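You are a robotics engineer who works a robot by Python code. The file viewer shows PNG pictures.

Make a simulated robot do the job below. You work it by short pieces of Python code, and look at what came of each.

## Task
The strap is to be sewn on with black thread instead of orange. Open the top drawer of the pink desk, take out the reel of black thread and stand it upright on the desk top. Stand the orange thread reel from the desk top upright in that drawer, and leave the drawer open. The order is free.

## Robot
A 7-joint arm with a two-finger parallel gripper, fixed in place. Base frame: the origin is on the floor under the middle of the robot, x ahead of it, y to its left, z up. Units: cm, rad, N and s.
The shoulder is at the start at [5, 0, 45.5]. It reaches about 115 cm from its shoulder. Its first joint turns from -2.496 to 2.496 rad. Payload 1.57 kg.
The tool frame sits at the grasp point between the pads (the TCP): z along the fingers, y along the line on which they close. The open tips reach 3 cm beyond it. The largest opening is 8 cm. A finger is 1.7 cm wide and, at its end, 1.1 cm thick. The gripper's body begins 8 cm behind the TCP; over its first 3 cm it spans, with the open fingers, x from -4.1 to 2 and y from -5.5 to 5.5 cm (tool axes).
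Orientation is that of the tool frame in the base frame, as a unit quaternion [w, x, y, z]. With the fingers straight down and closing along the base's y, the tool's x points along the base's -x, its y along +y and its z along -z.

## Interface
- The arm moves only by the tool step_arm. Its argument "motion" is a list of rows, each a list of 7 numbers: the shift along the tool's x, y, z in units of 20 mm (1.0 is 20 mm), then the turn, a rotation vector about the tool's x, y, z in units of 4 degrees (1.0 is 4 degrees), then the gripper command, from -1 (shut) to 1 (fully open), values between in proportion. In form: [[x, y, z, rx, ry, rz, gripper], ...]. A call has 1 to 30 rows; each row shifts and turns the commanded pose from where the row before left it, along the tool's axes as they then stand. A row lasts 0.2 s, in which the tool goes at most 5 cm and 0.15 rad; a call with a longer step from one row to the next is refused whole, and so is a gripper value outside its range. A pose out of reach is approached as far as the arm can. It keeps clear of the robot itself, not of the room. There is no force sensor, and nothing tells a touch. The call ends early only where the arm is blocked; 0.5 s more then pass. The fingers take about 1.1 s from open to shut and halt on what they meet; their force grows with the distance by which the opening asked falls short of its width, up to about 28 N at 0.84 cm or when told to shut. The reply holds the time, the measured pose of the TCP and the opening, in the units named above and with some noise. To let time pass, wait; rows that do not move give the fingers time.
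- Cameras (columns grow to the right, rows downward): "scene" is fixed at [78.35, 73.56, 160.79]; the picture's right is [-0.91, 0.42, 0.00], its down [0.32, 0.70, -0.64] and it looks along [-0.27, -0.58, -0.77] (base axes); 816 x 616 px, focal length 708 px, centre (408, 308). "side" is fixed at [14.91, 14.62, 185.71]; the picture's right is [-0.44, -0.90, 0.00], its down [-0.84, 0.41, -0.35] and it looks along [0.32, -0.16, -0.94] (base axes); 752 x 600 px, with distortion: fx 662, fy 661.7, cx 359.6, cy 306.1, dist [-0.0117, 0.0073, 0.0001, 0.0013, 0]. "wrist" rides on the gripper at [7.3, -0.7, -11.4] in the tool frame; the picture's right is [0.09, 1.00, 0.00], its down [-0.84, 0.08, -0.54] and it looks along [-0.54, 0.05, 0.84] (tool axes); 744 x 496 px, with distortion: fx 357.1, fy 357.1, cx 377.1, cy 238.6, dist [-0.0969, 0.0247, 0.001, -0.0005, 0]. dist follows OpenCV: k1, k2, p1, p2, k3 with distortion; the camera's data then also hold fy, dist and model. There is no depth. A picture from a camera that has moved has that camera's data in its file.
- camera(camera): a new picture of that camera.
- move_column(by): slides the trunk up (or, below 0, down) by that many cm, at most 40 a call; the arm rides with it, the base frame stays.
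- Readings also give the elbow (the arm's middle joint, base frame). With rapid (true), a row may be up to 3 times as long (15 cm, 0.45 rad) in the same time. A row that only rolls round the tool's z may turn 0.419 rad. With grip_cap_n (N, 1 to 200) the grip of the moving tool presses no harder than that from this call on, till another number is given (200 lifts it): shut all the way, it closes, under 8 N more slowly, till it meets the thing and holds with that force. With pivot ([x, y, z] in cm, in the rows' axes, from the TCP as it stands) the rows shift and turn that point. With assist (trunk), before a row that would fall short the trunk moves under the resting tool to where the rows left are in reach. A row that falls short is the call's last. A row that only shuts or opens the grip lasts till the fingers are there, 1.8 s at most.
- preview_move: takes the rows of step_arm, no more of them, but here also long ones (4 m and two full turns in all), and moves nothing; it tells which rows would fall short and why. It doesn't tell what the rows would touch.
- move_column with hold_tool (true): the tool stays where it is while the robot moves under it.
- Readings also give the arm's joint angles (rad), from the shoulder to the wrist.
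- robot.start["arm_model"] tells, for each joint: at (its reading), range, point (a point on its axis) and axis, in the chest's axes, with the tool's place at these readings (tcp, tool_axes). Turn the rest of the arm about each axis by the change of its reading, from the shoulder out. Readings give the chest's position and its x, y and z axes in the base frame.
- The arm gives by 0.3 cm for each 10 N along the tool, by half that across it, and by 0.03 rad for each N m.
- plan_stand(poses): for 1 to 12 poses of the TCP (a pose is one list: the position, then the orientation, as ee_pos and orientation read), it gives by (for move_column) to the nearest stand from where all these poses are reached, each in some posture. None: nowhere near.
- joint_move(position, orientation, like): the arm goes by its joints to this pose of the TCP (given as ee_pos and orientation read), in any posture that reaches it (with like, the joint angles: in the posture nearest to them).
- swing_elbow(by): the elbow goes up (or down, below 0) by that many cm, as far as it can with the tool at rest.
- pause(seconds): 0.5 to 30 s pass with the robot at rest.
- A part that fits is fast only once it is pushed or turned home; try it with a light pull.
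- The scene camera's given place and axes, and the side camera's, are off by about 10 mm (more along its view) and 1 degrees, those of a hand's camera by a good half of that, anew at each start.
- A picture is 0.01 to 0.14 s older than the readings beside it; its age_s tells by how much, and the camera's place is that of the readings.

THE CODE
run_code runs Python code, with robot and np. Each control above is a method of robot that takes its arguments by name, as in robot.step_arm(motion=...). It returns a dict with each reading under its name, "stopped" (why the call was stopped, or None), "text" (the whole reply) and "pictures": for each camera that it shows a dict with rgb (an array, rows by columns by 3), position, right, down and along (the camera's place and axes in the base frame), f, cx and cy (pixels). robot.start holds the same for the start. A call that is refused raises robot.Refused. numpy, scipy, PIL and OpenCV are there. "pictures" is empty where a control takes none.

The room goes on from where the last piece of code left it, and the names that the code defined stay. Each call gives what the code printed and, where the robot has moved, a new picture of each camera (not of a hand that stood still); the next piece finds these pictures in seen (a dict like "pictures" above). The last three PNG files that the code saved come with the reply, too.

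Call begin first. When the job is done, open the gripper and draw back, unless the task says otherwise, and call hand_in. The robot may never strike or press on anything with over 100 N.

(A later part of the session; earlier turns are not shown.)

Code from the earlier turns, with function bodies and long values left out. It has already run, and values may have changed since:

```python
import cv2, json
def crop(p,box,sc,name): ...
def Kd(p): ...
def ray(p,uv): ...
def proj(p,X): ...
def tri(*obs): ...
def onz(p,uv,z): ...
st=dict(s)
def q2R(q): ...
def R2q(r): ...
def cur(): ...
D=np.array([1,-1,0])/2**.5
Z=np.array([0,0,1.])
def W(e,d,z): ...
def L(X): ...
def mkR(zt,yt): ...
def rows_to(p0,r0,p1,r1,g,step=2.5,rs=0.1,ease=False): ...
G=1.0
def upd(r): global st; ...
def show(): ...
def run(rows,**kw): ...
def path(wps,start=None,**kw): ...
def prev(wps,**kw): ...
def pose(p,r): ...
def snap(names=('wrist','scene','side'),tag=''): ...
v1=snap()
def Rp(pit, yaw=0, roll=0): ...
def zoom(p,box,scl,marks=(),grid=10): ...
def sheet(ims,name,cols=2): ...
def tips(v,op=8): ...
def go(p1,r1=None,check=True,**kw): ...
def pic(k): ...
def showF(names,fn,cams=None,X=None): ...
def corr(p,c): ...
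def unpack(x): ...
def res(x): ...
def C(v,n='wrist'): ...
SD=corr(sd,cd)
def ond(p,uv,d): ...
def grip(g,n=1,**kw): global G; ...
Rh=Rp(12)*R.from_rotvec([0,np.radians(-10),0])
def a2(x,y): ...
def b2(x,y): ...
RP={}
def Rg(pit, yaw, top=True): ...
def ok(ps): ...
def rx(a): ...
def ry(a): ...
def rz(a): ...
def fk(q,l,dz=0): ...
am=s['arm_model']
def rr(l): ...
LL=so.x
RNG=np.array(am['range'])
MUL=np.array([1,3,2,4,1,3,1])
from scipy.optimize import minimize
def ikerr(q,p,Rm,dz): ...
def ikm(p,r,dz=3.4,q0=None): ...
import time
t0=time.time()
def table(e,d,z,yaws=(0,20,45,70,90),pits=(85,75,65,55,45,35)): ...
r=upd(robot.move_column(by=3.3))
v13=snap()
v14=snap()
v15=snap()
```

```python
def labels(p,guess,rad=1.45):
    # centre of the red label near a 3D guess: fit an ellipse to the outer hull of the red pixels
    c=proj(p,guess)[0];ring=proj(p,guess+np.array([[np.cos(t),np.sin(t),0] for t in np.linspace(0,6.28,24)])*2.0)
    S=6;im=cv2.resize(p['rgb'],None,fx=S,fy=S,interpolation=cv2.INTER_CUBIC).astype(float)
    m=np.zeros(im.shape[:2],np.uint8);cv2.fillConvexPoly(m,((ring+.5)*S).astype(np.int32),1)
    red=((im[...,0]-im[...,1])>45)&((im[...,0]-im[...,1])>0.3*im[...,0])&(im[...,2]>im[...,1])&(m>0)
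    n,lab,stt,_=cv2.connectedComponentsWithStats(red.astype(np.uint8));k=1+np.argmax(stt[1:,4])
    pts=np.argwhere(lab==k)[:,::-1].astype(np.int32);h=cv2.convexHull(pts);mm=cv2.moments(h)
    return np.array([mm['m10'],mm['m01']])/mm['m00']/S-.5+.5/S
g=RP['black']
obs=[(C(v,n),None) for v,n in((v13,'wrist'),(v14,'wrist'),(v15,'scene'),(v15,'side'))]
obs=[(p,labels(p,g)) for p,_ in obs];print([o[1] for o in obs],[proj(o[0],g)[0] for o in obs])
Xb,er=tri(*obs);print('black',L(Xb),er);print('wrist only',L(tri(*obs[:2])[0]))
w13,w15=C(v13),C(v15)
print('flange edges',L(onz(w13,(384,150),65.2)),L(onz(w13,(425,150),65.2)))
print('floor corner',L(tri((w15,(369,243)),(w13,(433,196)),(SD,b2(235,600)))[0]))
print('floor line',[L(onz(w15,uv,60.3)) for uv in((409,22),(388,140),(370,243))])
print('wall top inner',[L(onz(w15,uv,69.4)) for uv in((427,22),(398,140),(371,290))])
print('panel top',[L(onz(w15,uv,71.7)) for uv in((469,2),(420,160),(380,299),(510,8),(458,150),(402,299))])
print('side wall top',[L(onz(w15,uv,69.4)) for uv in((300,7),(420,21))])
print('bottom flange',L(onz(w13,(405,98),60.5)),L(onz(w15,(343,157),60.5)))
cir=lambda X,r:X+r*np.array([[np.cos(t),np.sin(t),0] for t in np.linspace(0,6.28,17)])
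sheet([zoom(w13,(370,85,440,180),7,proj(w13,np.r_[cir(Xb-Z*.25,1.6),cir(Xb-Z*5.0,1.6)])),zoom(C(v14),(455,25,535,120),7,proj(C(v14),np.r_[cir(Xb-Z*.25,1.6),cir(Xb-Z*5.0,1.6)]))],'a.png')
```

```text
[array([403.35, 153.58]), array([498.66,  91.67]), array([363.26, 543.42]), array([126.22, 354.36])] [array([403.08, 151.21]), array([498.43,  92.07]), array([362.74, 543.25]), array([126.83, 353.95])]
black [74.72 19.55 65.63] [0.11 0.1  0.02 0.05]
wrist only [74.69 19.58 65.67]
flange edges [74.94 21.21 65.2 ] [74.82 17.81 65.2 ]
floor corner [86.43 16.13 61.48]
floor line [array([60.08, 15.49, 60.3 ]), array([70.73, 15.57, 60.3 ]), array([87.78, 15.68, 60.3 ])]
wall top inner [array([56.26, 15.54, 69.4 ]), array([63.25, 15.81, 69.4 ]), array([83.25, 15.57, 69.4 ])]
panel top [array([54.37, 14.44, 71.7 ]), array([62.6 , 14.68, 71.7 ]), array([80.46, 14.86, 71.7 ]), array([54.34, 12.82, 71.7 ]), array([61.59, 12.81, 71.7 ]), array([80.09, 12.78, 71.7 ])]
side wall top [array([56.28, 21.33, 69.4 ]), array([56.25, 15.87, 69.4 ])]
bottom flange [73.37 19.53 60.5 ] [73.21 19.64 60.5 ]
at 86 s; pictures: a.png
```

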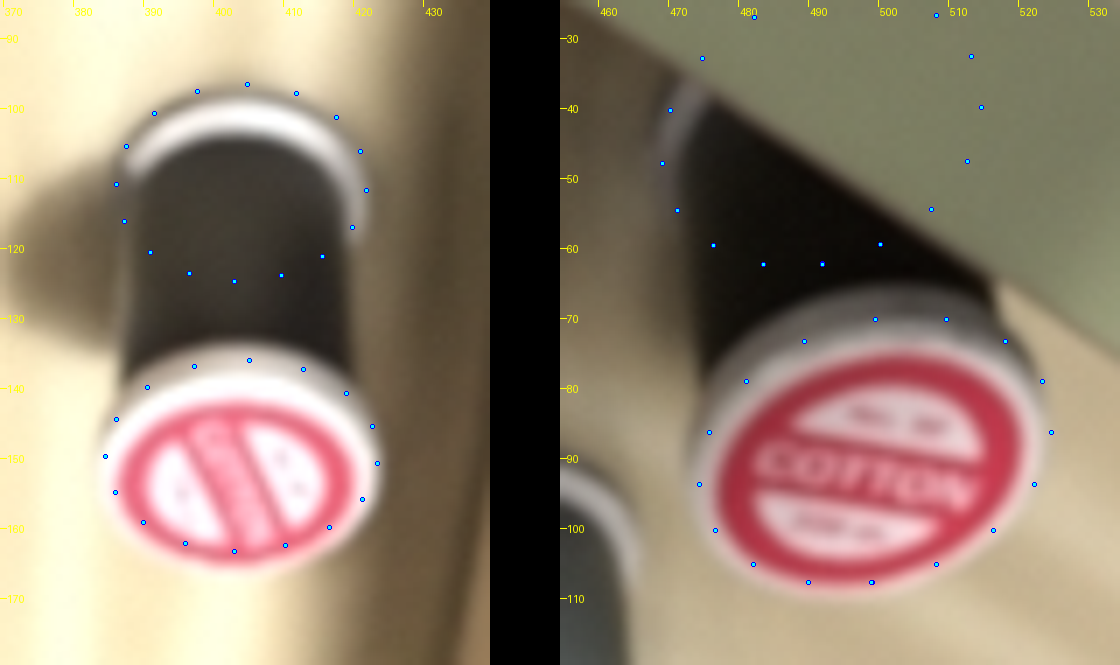

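```python
def toolpt(v,uv,x=0.85):
    o,d=ray(C(v),uv);p,r=v['pose'];o=r.inv().apply(o-p);d=r.inv().apply(d);return o+d*(x-o[0])/d[0]
for uv in [(255,183),(232,217),(214,223),(180,268),(140,320),(103,373),(280.7,179.7),(155,385),(88,374),(47,425)]:print(uv,toolpt(v1,uv))
RB=Rg(52,97,False);zb=RB.apply([0,0,1])
AX=W(74.7,19.57,64.9);PB=AX-1.5*zb
def gpts(p,r,op):
    h=op/2;o={}
    for nm,(zz,t,xx) in {'tip':(2.9,1.1,.85),'step':(0.2,1.55,.85),'z-3':(-3,1.75,.85),'z-5':(-5,1.9,.85),'blk':(-6.3,2.3,1.1)}.items():
        o[nm]=L(p+r.apply([[x,y*(h+t),zz] for x in(-xx,xx) for y in(-1,1)]))
    o['rail']=L(p+r.apply([[x,y*5.5,-8] for x in(-2,2) for y in(-1,1)]))
    o['motor']=L(p+r.apply([[-4.1,y*2.5,-8] for y in(-1,1)]))
    o['cam']=L(p+r.apply([[x,-.7+y*1.7,z] for x,z in((8.8,-10.5),(10,-13)) for y in(-1,1)]))
    return o
for k,v in gpts(PB,RB,4.1).items():print(k,v.tolist().__repr__() if 0 else np.round(v,1).tolist())
grip(0.05)
go(PB+Z*7,RB)
v16=snap()
prev([(PB,RB),(PB+Z*15,RB),(W(68,30,83),Rg(52,75,False)),(W(71,42,81.5),Rg(52,60,False)),(W(71,42,79.5),Rg(52,60,False))],step=2)
sheet([zoom(C(v16),(280,60,520,300),4,proj(C(v16),np.r_[cir(Xb-Z*.25,1.6),[Xb]]),20)],'a.png',1)
```

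```text
(255, 183) [ 0.85 -4.95  2.25]
(232, 217) [ 0.85 -4.91 -0.51]
(214, 223) [ 0.85 -5.34 -0.97]
(180, 268) [ 0.85 -5.34 -3.37]
(140, 320) [ 0.85 -5.38 -5.3 ]
(103, 373) [ 0.85 -5.35 -6.72]
(280.7, 179.7) [ 0.85 -4.03  2.74]
(155, 385) [ 0.85 -4.23 -6.87]
(88, 374) [ 0.85 -5.62 -6.77]
(47, 425) [ 0.85 -5.65 -7.81]
tip [[76.6, 22.5, 64.3], [75.8, 16.3, 64.3], [75.3, 22.7, 63.3], [74.5, 16.4, 63.3]]
step [[75.0, 23.2, 66.4], [74.1, 16.0, 66.4], [73.7, 23.3, 65.4], [72.8, 16.2, 65.4]]
z-3 [[73.1, 23.6, 69.0], [72.2, 16.1, 69.0], [71.7, 23.8, 67.9], [70.8, 16.2, 67.9]]
z-5 [[71.9, 23.9, 70.5], [70.9, 16.1, 70.5], [70.5, 24.1, 69.5], [69.6, 16.2, 69.5]]
blk [[71.3, 24.4, 71.7], [70.3, 15.7, 71.7], [69.6, 24.6, 70.4], [68.5, 15.9, 70.4]]
rail [[71.1, 25.5, 73.6], [69.8, 14.6, 73.6], [68.0, 25.9, 71.2], [66.7, 15.0, 71.2]]
motor [[72.4, 22.4, 74.9], [71.8, 17.4, 74.9]]
cam [[60.8, 23.7, 68.9], [60.4, 20.3, 68.9], [58.3, 24.0, 70.2], [57.9, 20.6, 70.2]]
t 86.8 pos [54.44 30.25 79.09] L [59.88 17.1  79.09] xL [-0.93  0.03 -0.38] yL [-0.03 -1.    0.  ] zL [ 0.38 -0.01 -0.93] open 4.19 q [-0.967, 0.073, 0.295, 0.272, -0.539, 0.456, -0.112] elbow L [ 25.99  15.8  103.85] stopped None
t 89.5 pos [66.03 38.29 73.19] L [73.77 19.62 73.19] xL [-0.78  0.1  -0.61] yL [-0.13 -0.99  0.  ] zL [ 0.61 -0.08 -0.79] open 4.19 q [-1.047, 0.157, 0.398, 0.223, -0.447, 0.328, -0.4] elbow L [34.6  17.81 95.69] stopped None
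26 every row is in reach
at 89 s; pictures: scene, wrist, side, a.png
```

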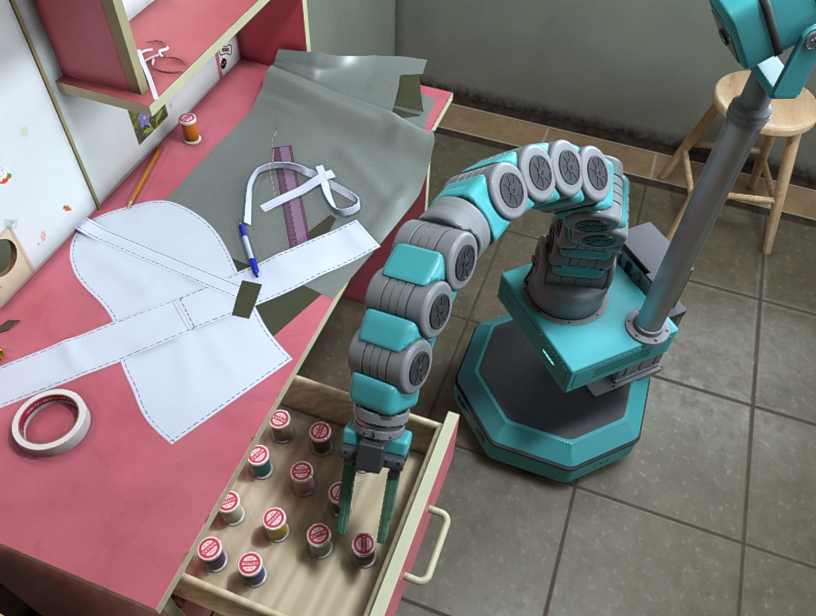

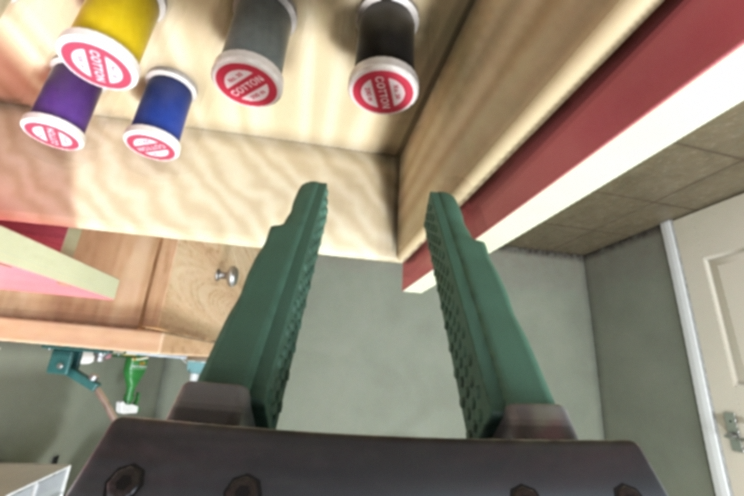

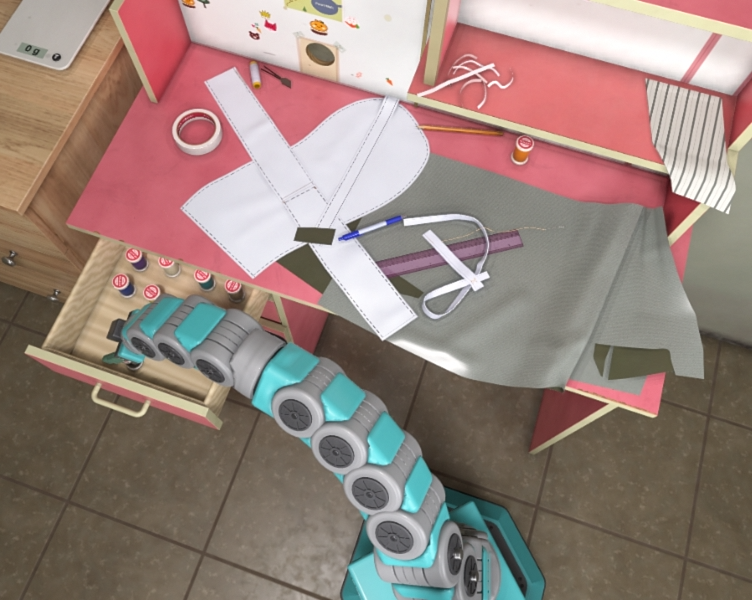

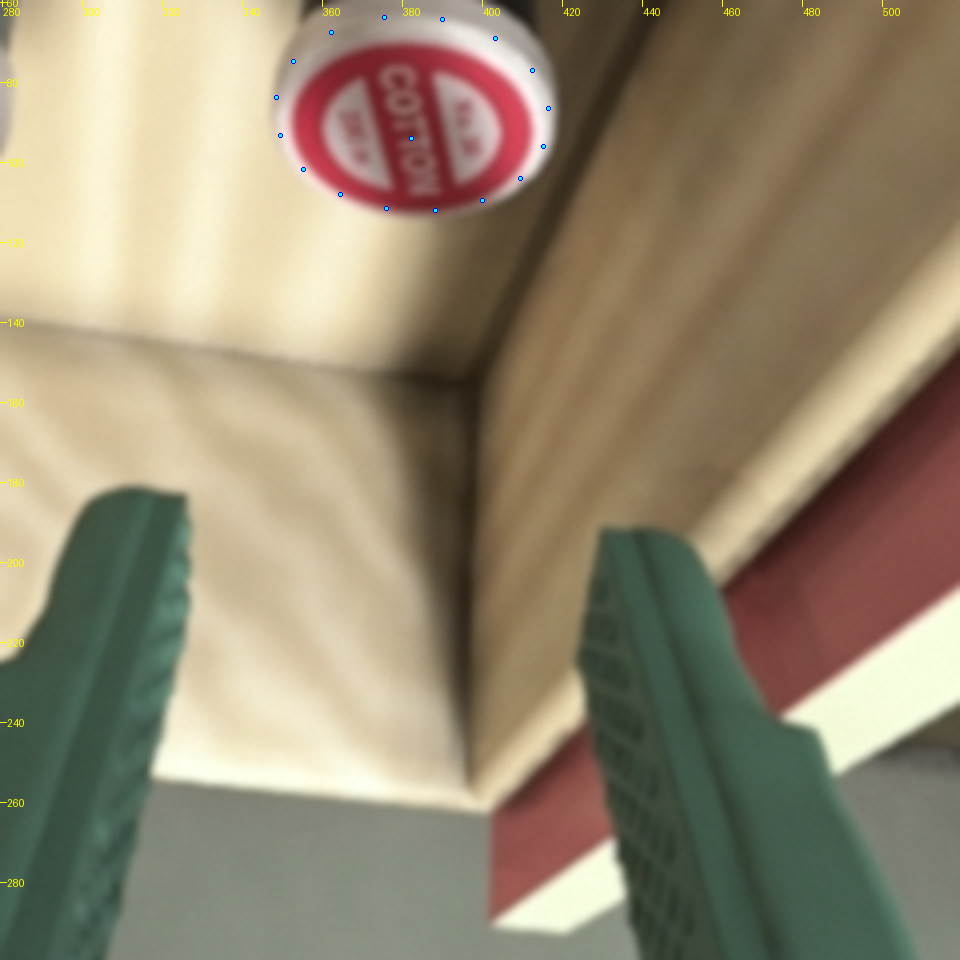

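```python
RB=Rg(52,100,False);zb=RB.apply([0,0,1]);PB=AX-1.5*zb
go(PB+Z*3.2,RB,step=1.0)
v17=snap()
def intool(v,X):p,r=v['pose'];return r.inv().apply(X-p)
uv=labels(C(v17),Xb);Xn=onz(C(v17),uv,65.65);print(uv,L(Xn),intool(v17,Xn))
sheet([zoom(v17['scene'],(320,470,460,600),6,[],20)],'a.png',1)
```

```text
t 91.1 pos [65.99 38.13 69.27] L [73.62 19.7  69.27] xL [-0.78  0.13 -0.62] yL [-0.17 -0.99  0.  ] zL [ 0.61 -0.1  -0.79] open 4.19 q [-1.021, 0.159, 0.424, 0.251, -0.457, 0.293, -0.457] elbow L [34.56 18.99 94.35] stopped None
[379.56 166.62] [74.57 19.62 65.65] [ 1.49 -0.08  3.43]
at 91 s; pictures: scene, wrist, side, a.png
```

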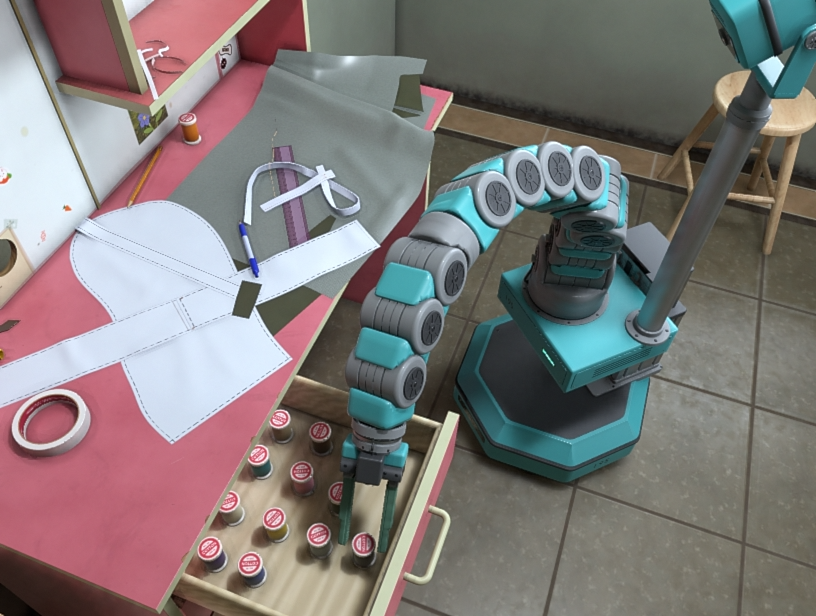

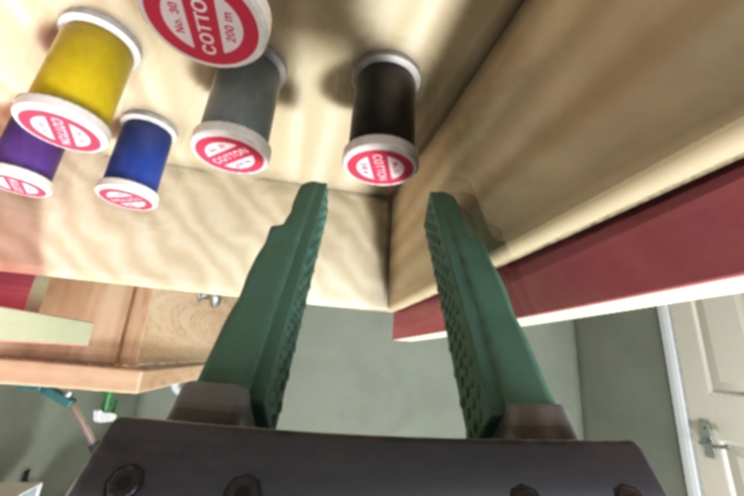

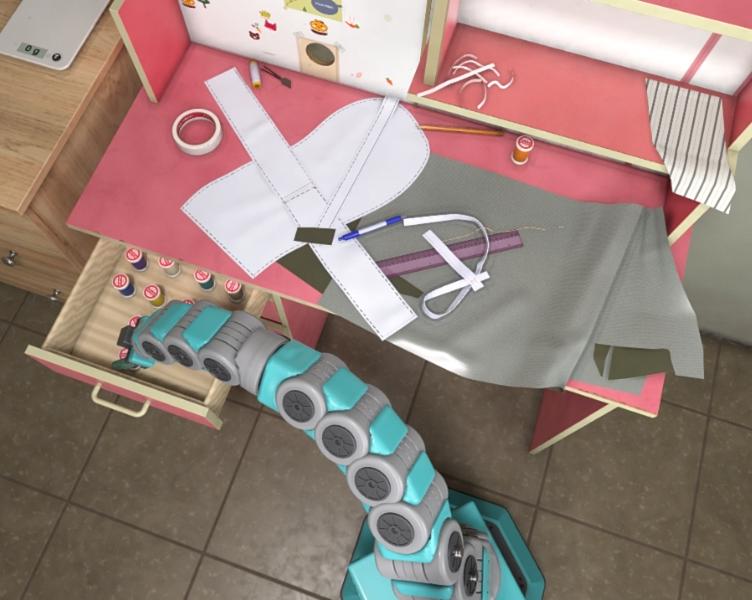

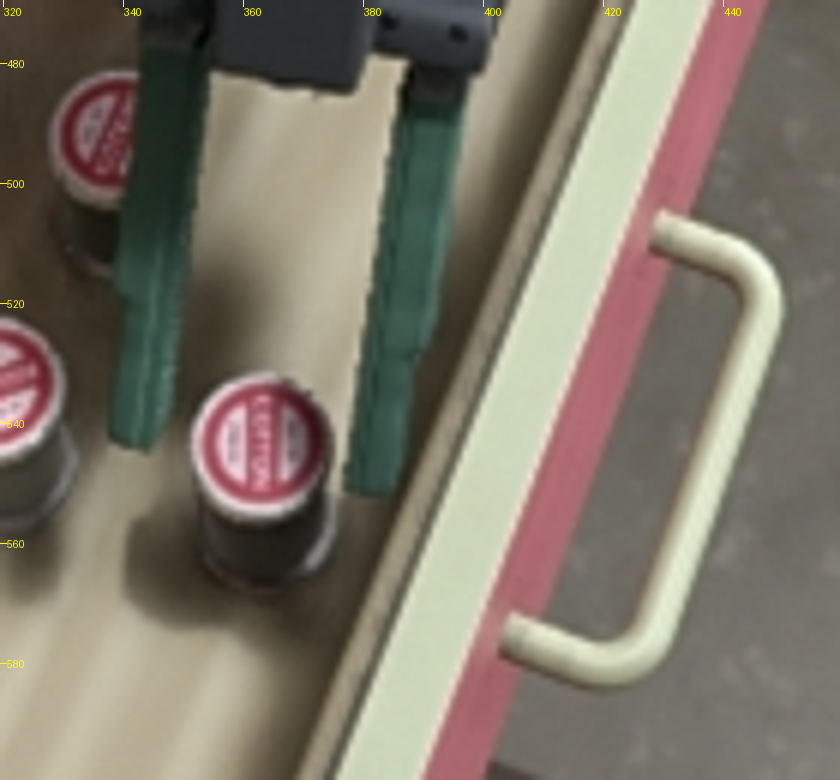

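```python
go(PB+D*0.04,RB,step=0.6)
v18=snap()
print(intool(v18,Xb))
sheet([zoom(v18['scene'],(320,450,460,600),6,[],20)],'a.png',1)
```

```text
t 93.4 pos [66.39 38.12 66.15] L [73.9  19.99 66.15] xL [-0.77  0.13 -0.62] yL [-0.17 -0.99 -0.  ] zL [ 0.61 -0.11 -0.78] open 4.19 q [-0.981, 0.168, 0.417, 0.267, -0.421, 0.271, -0.483] elbow L [34.86 19.4  92.3 ] stopped None
[-0.37  0.29  0.96]
at 93 s; pictures: scene, wrist, side, a.png
```

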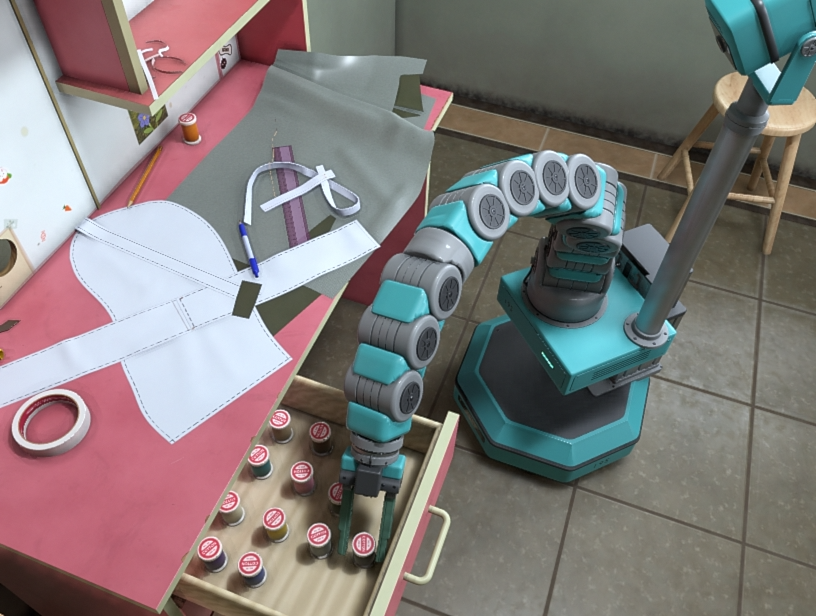

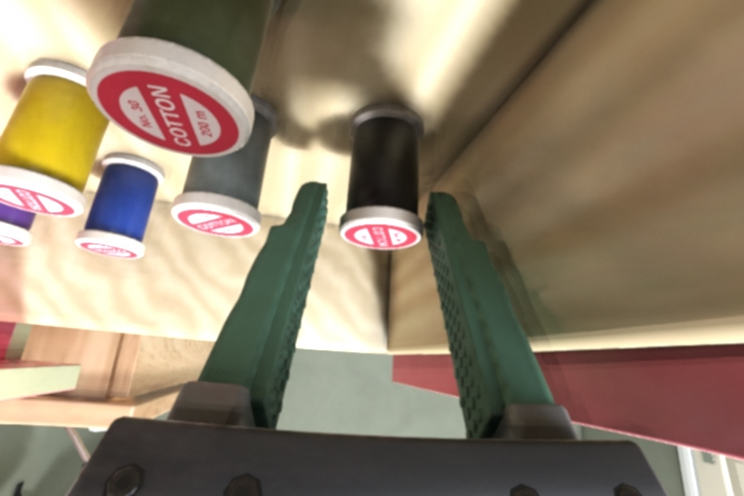

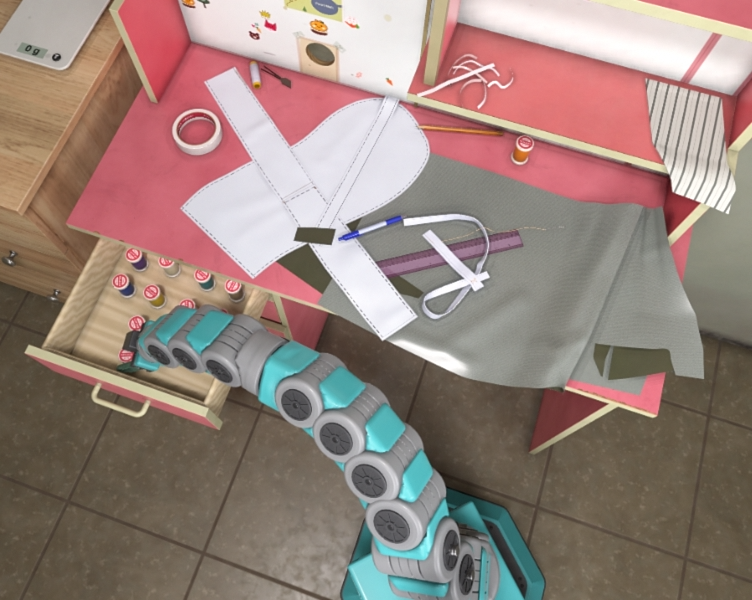

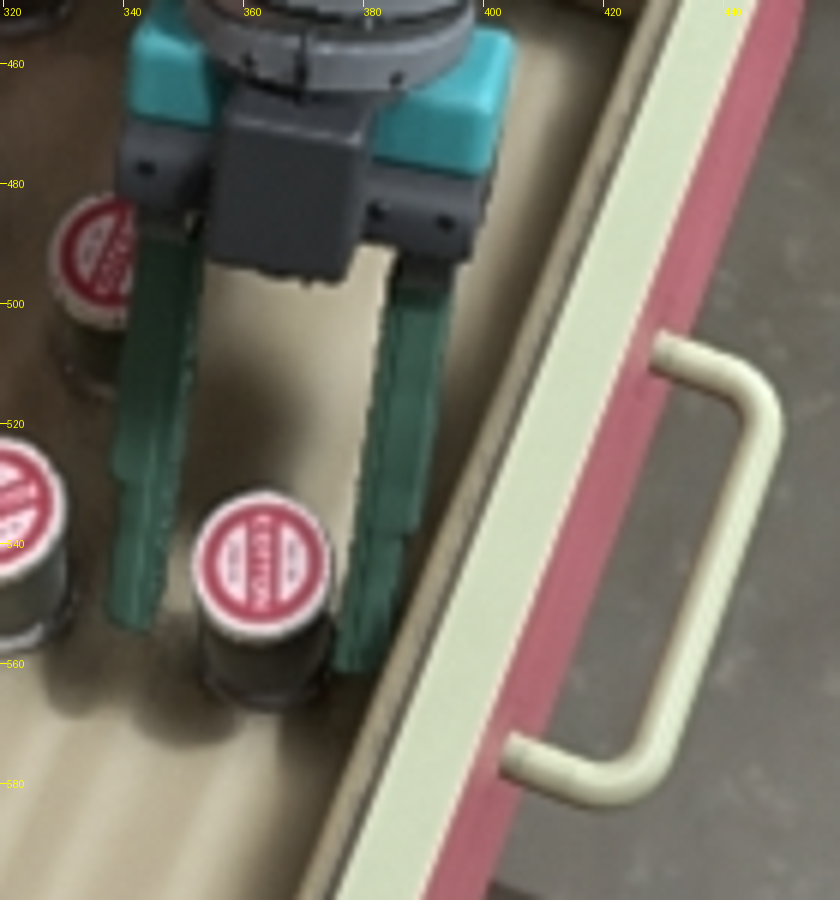

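```python
run([[0,0.11,0,0,0,0,G],[0,0,0,0,0,0,G]]);show()
grip(-1,grip_cap_n=12)
run([[0,0,0,0,0,0,G]]*3)
v19=snap();pg,rg=cur()
go(pg+Z*1.5+D*0.1,RB,step=0.6)
v20=snap()
sheet([zoom(v['wrist'],(300,80,460,280),4,[],20) for v in (v19,v20)],'a.png',2)
```

```text
t 94.2 pos [66.35 38.37 66.34] L [74.05 19.78 66.34] xL [-0.77  0.14 -0.62] yL [-0.18 -0.98  0.  ] zL [ 0.61 -0.11 -0.78] open 4.19 q [-0.986, 0.168, 0.419, 0.265, -0.415, 0.274, -0.494] elbow L [34.86 19.4  92.3 ] stopped None
t 95.3 pos [66.33 38.36 66.31] L [74.03 19.78 66.31] xL [-0.77  0.14 -0.62] yL [-0.18 -0.98  0.  ] zL [ 0.61 -0.11 -0.79] open 3.18 q [-0.986, 0.168, 0.419, 0.264, -0.414, 0.276, -0.494] elbow L [35.07 19.49 92.29] stopped None
t 97.3 pos [66.23 38.14 67.65] L [73.8  19.86 67.65] xL [-0.78  0.14 -0.61] yL [-0.17 -0.99  0.  ] zL [ 0.61 -0.11 -0.79] open 3.18 q [-0.988, 0.166, 0.408, 0.257, -0.408, 0.286, -0.48] elbow L [34.93 19.18 93.05] stopped None
at 97 s; pictures: scene, wrist, side, a.png
```

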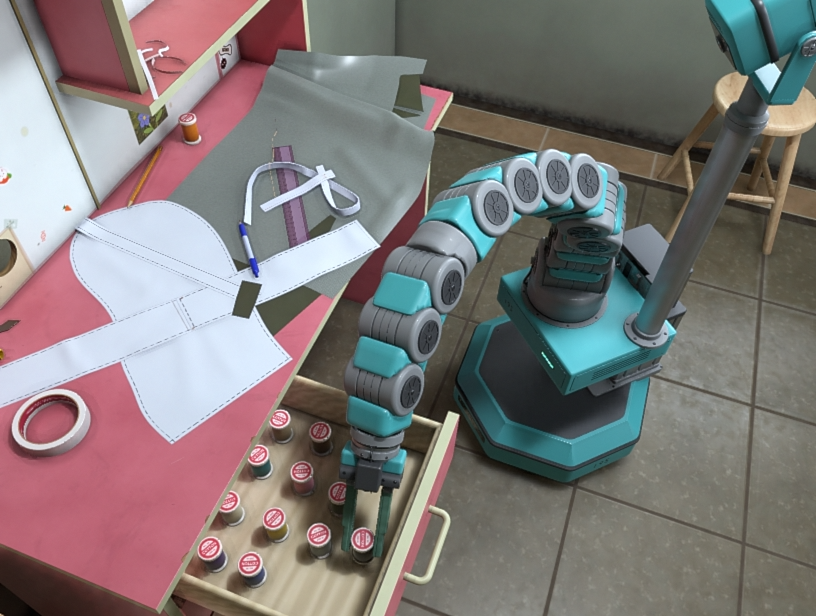

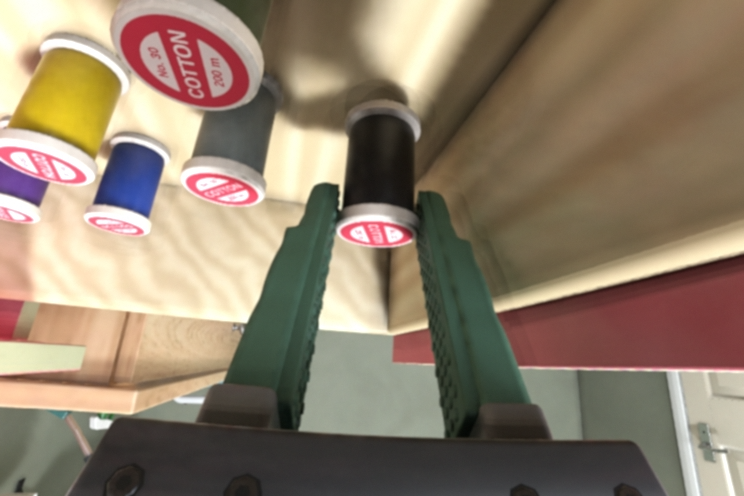

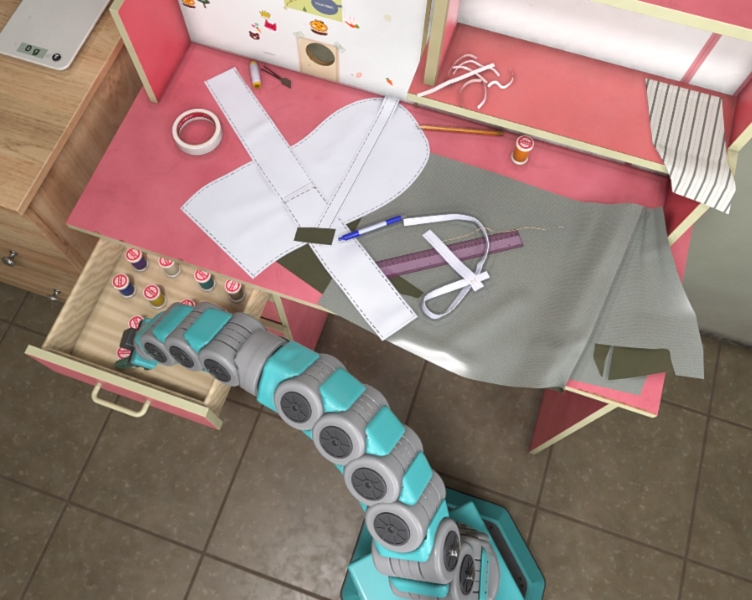

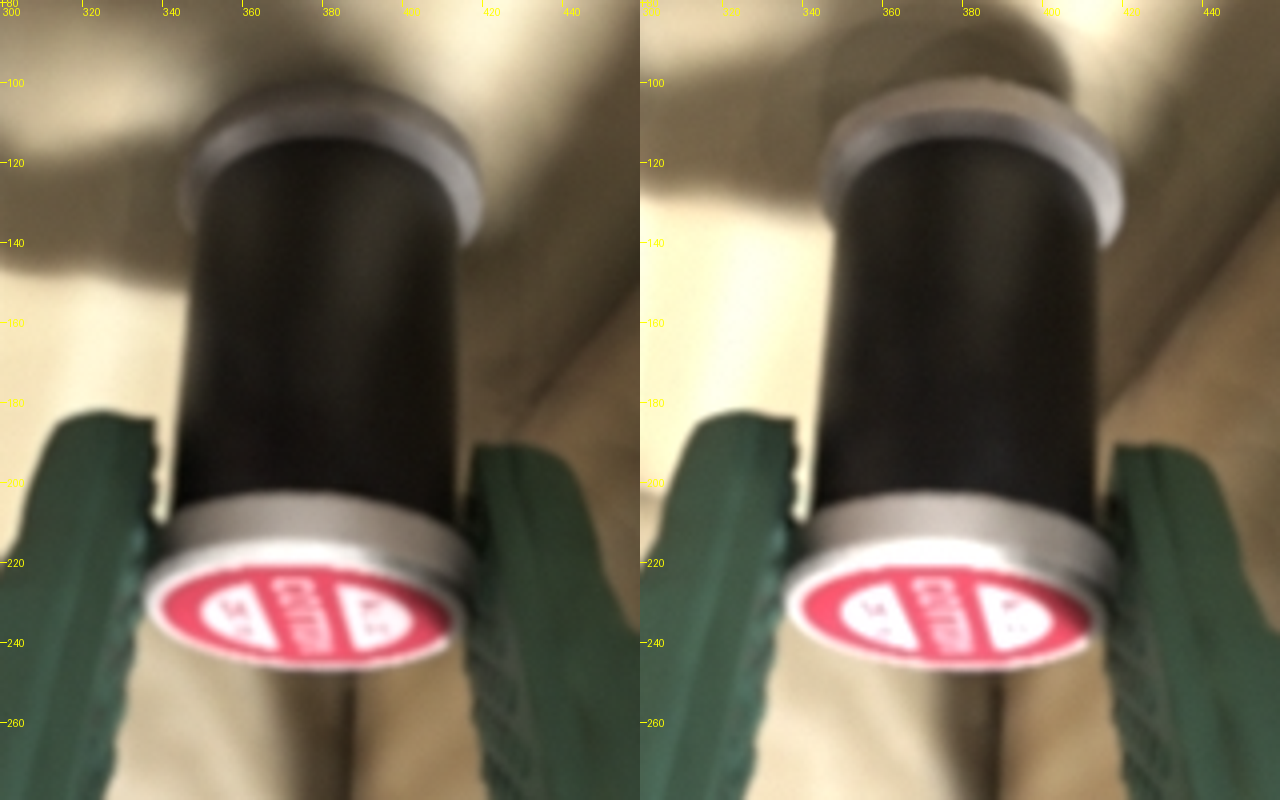

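```python
print(st['trunk travel left (down, up)'])
go(W(73.5,20.3,74),RB,step=1.2)
go(W(68,22,83),Rg(52,85,False),step=1.8)
print(st['trunk travel left (down, up)'])
RD=Rg(52,60,False);zd=RD.apply([0,0,1])
for e,d in ((70,42.2),(72,42.8),(74,43.3)):
    PD=W(e,d,79.8)-0.65*np.array([zd[0],zd[1],0])/np.hypot(*zd[:2])
    prev([(PD+Z*2.5,RD),(PD,RD),(PD-zd*5,RD)],step=2)
print(ikm(PD+Z*2.5,RD,dz=1.5))
```

```text
[-20.0, 1.0]
t 99.6 pos [66.16 37.89 73.85] L [73.57 19.99 73.85] xL [-0.78  0.14 -0.62] yL [-0.17 -0.98  0.  ] zL [ 0.61 -0.11 -0.79] open 3.18 q [-1.016, 0.164, 0.379, 0.209, -0.356, 0.349, -0.492] elbow L [34.61 18.03 95.93] stopped None
t 102.1 pos [63.75 32.49 83.13] L [68.05 22.1  83.13] xL [-0.78 -0.06 -0.62] yL [ 0.08 -1.   -0.01] zL [ 0.62  0.06 -0.79] open 3.18 q [-0.885, 0.112, 0.264, 0.236, -0.426, 0.374, -0.134] elbow L [ 28.45  15.8  102.1 ] stopped None
[-20.0, 1.0]
15 every row is in reach
16 every row is in reach
16 every row is in reach
(np.float64(0.43719848034810554), array([-0.27,  0.34, -0.  , -0.03, -0.01,  0.53,  0.01]))
at 102 s; pictures: scene, wrist, side
```

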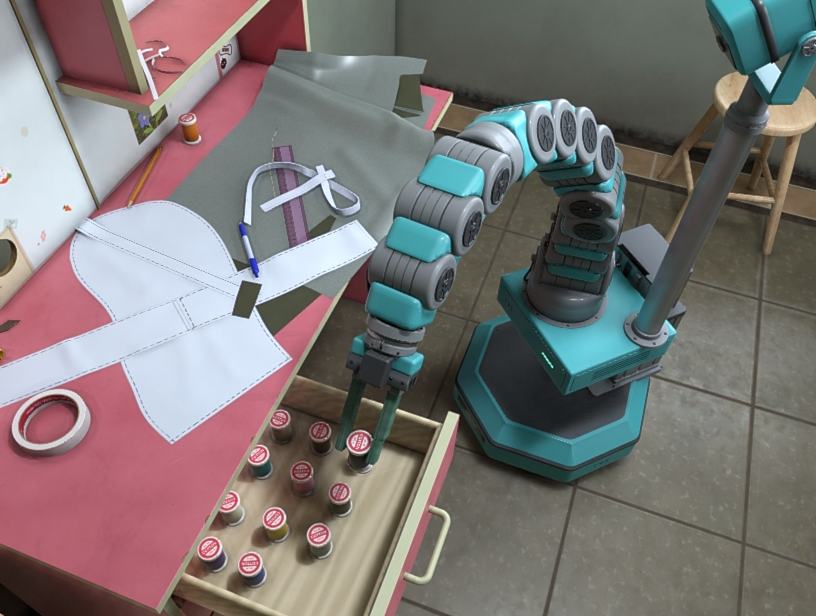

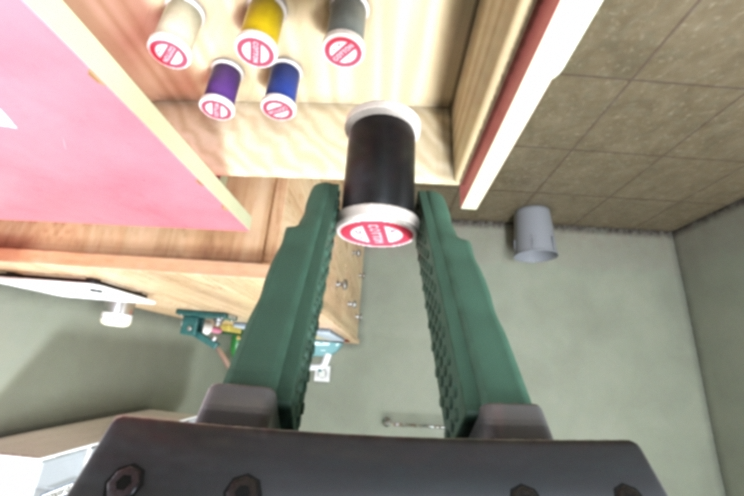

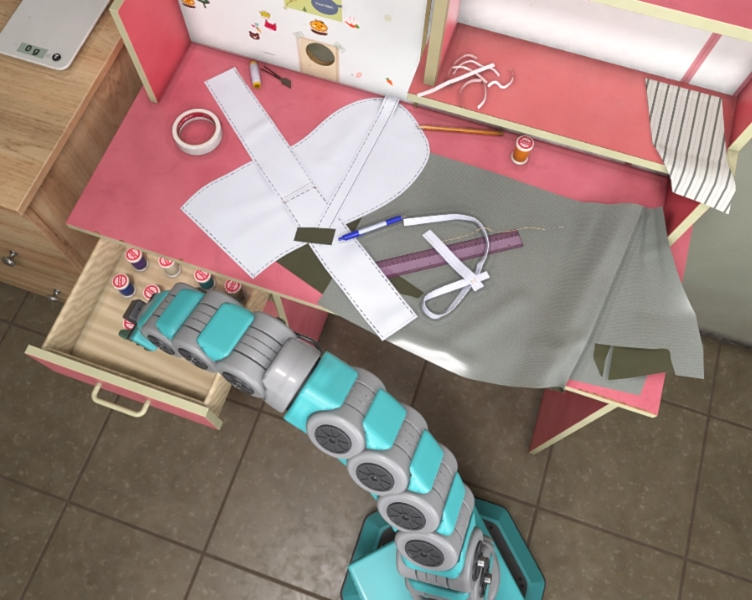

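```python
PD=W(72,42.6,79.8)-0.65*np.array([zd[0],zd[1],0])/np.hypot(*zd[:2])
go(PD+Z*2.6,RD,step=1.8)
go(PD+Z*1.0,RD,step=0.6)
v21=snap()
g=PD+Z*.35+0.65*np.array([zd[0],zd[1],0])/np.hypot(*zd[:2])
sheet([zoom(v21['wrist'],(300,40,460,280),4,[],20),zoom(v21['scene'],(160,380,280,500),8,proj(C(v21,'scene'),g),20)],'a.png',2)
```

```text
t 106.4 pos [80.18 20.5  82.36] L [71.19 42.2  82.36] xL [-0.68 -0.4  -0.62] yL [ 0.5  -0.86 -0.  ] zL [ 0.53  0.31 -0.79] open 3.18 q [-0.801, 0.311, 0.283, -0.033, -0.297, 0.52, -0.147] elbow L [40.21 20.27 93.44] stopped None
t 107.7 pos [80.62 20.75 80.8 ] L [71.68 42.33 80.8 ] xL [-0.69 -0.39 -0.62] yL [ 0.49 -0.87 -0.  ] zL [ 0.54  0.31 -0.79] open 3.18 q [-0.824, 0.304, 0.298, -0.014, -0.314, 0.497, -0.15] elbow L [40.06 20.23 92.84] stopped None
at 108 s; pictures: scene, wrist, side, a.png
```

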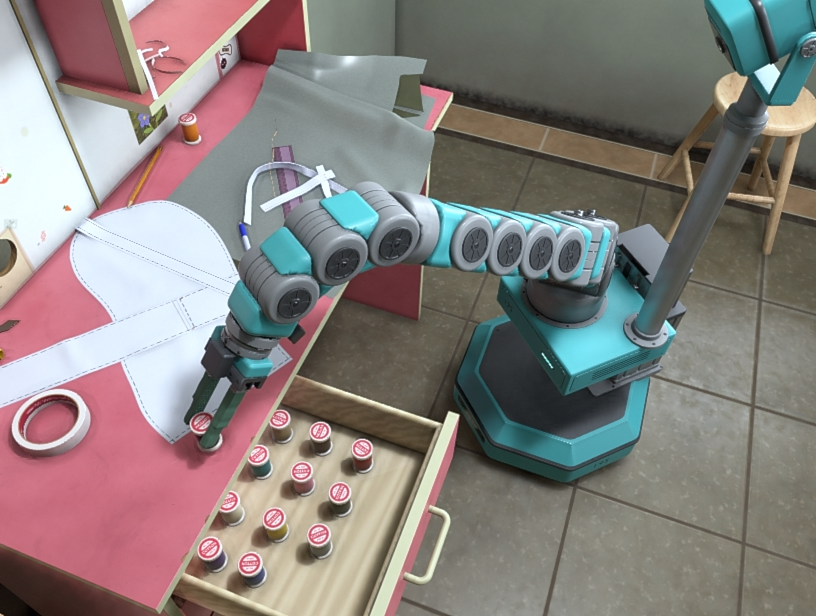

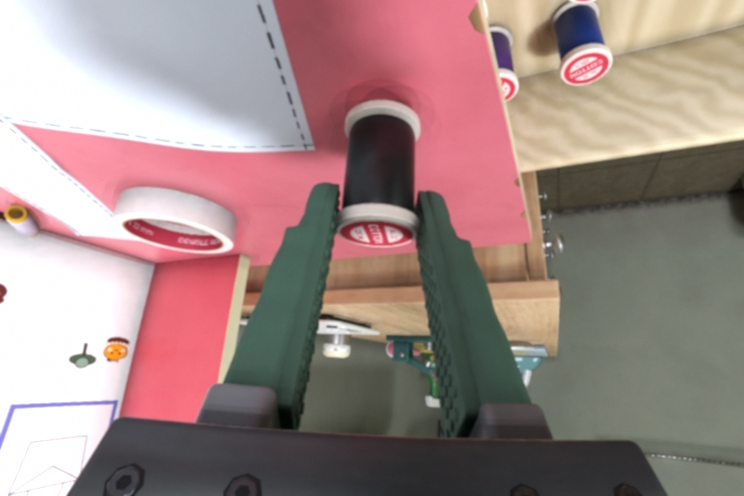

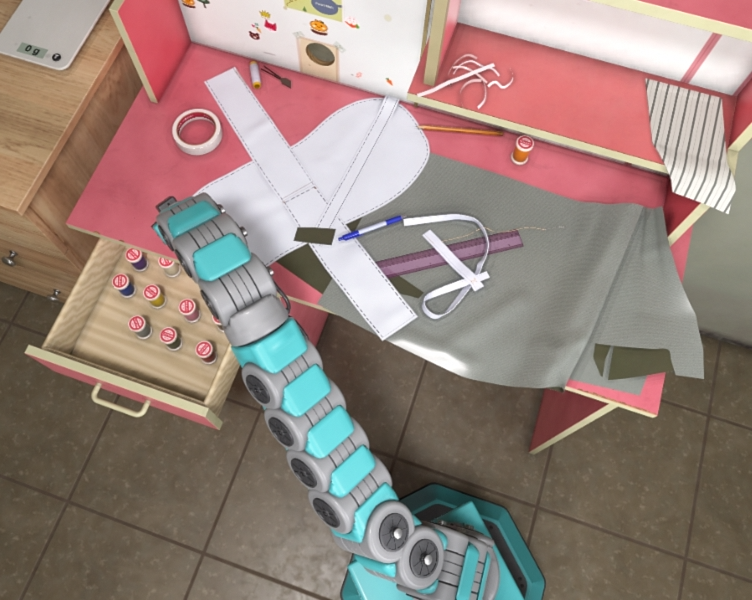

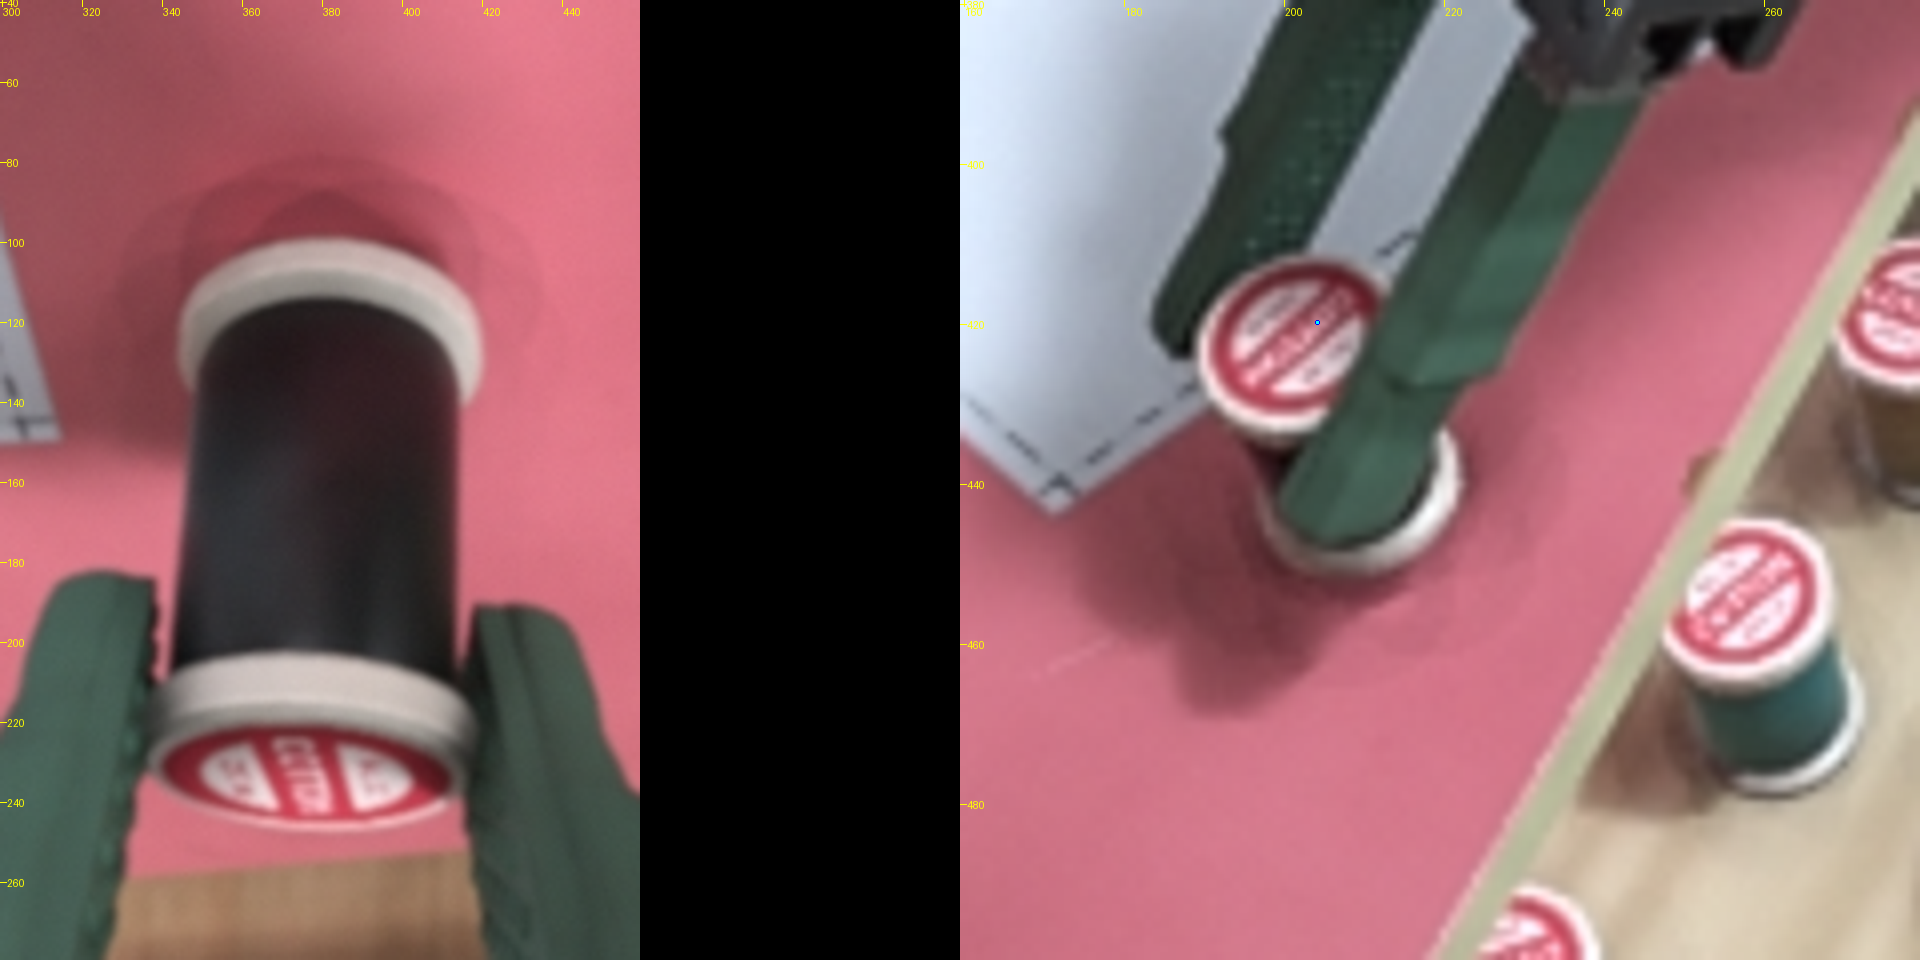

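```python
def rel(dv,step=0.4,hold=1):
    p,r=cur();ok=run(rows_to(p,r,p+dv,r,G,step=step,ease=True)+[[0,0,0,0,0,0,G]]*hold);show()
    if not ok: raise RuntimeError(st['text'])
vs=[]
for dz in (0.6,0.3):
    rel(-Z*dz,0.2);vs.append(snap(('wrist',)))
sheet([zoom(v['wrist'],(310,60,450,260),4,[],20) for v in [v21]+vs],'a.png',3)
```

```text
t 109.0 pos [80.69 20.69 80.27] L [71.69 42.43 80.27] xL [-0.69 -0.39 -0.61] yL [ 0.5  -0.87 -0.  ] zL [ 0.53  0.31 -0.79] open 3.18 q [-0.84, 0.297, 0.309, -0.002, -0.335, 0.485, -0.148] elbow L [39.8  20.3  93.03] stopped None
t 110.1 pos [80.48 20.66 80.02] L [71.52 42.3  80.02] xL [-0.69 -0.39 -0.61] yL [ 0.5  -0.87 -0.  ] zL [ 0.53  0.31 -0.79] open 3.18 q [-0.848, 0.291, 0.314, 0.005, -0.347, 0.48, -0.145] elbow L [39.49 20.48 93.04] stopped None
at 110 s; pictures: scene, wrist, side, a.png
```

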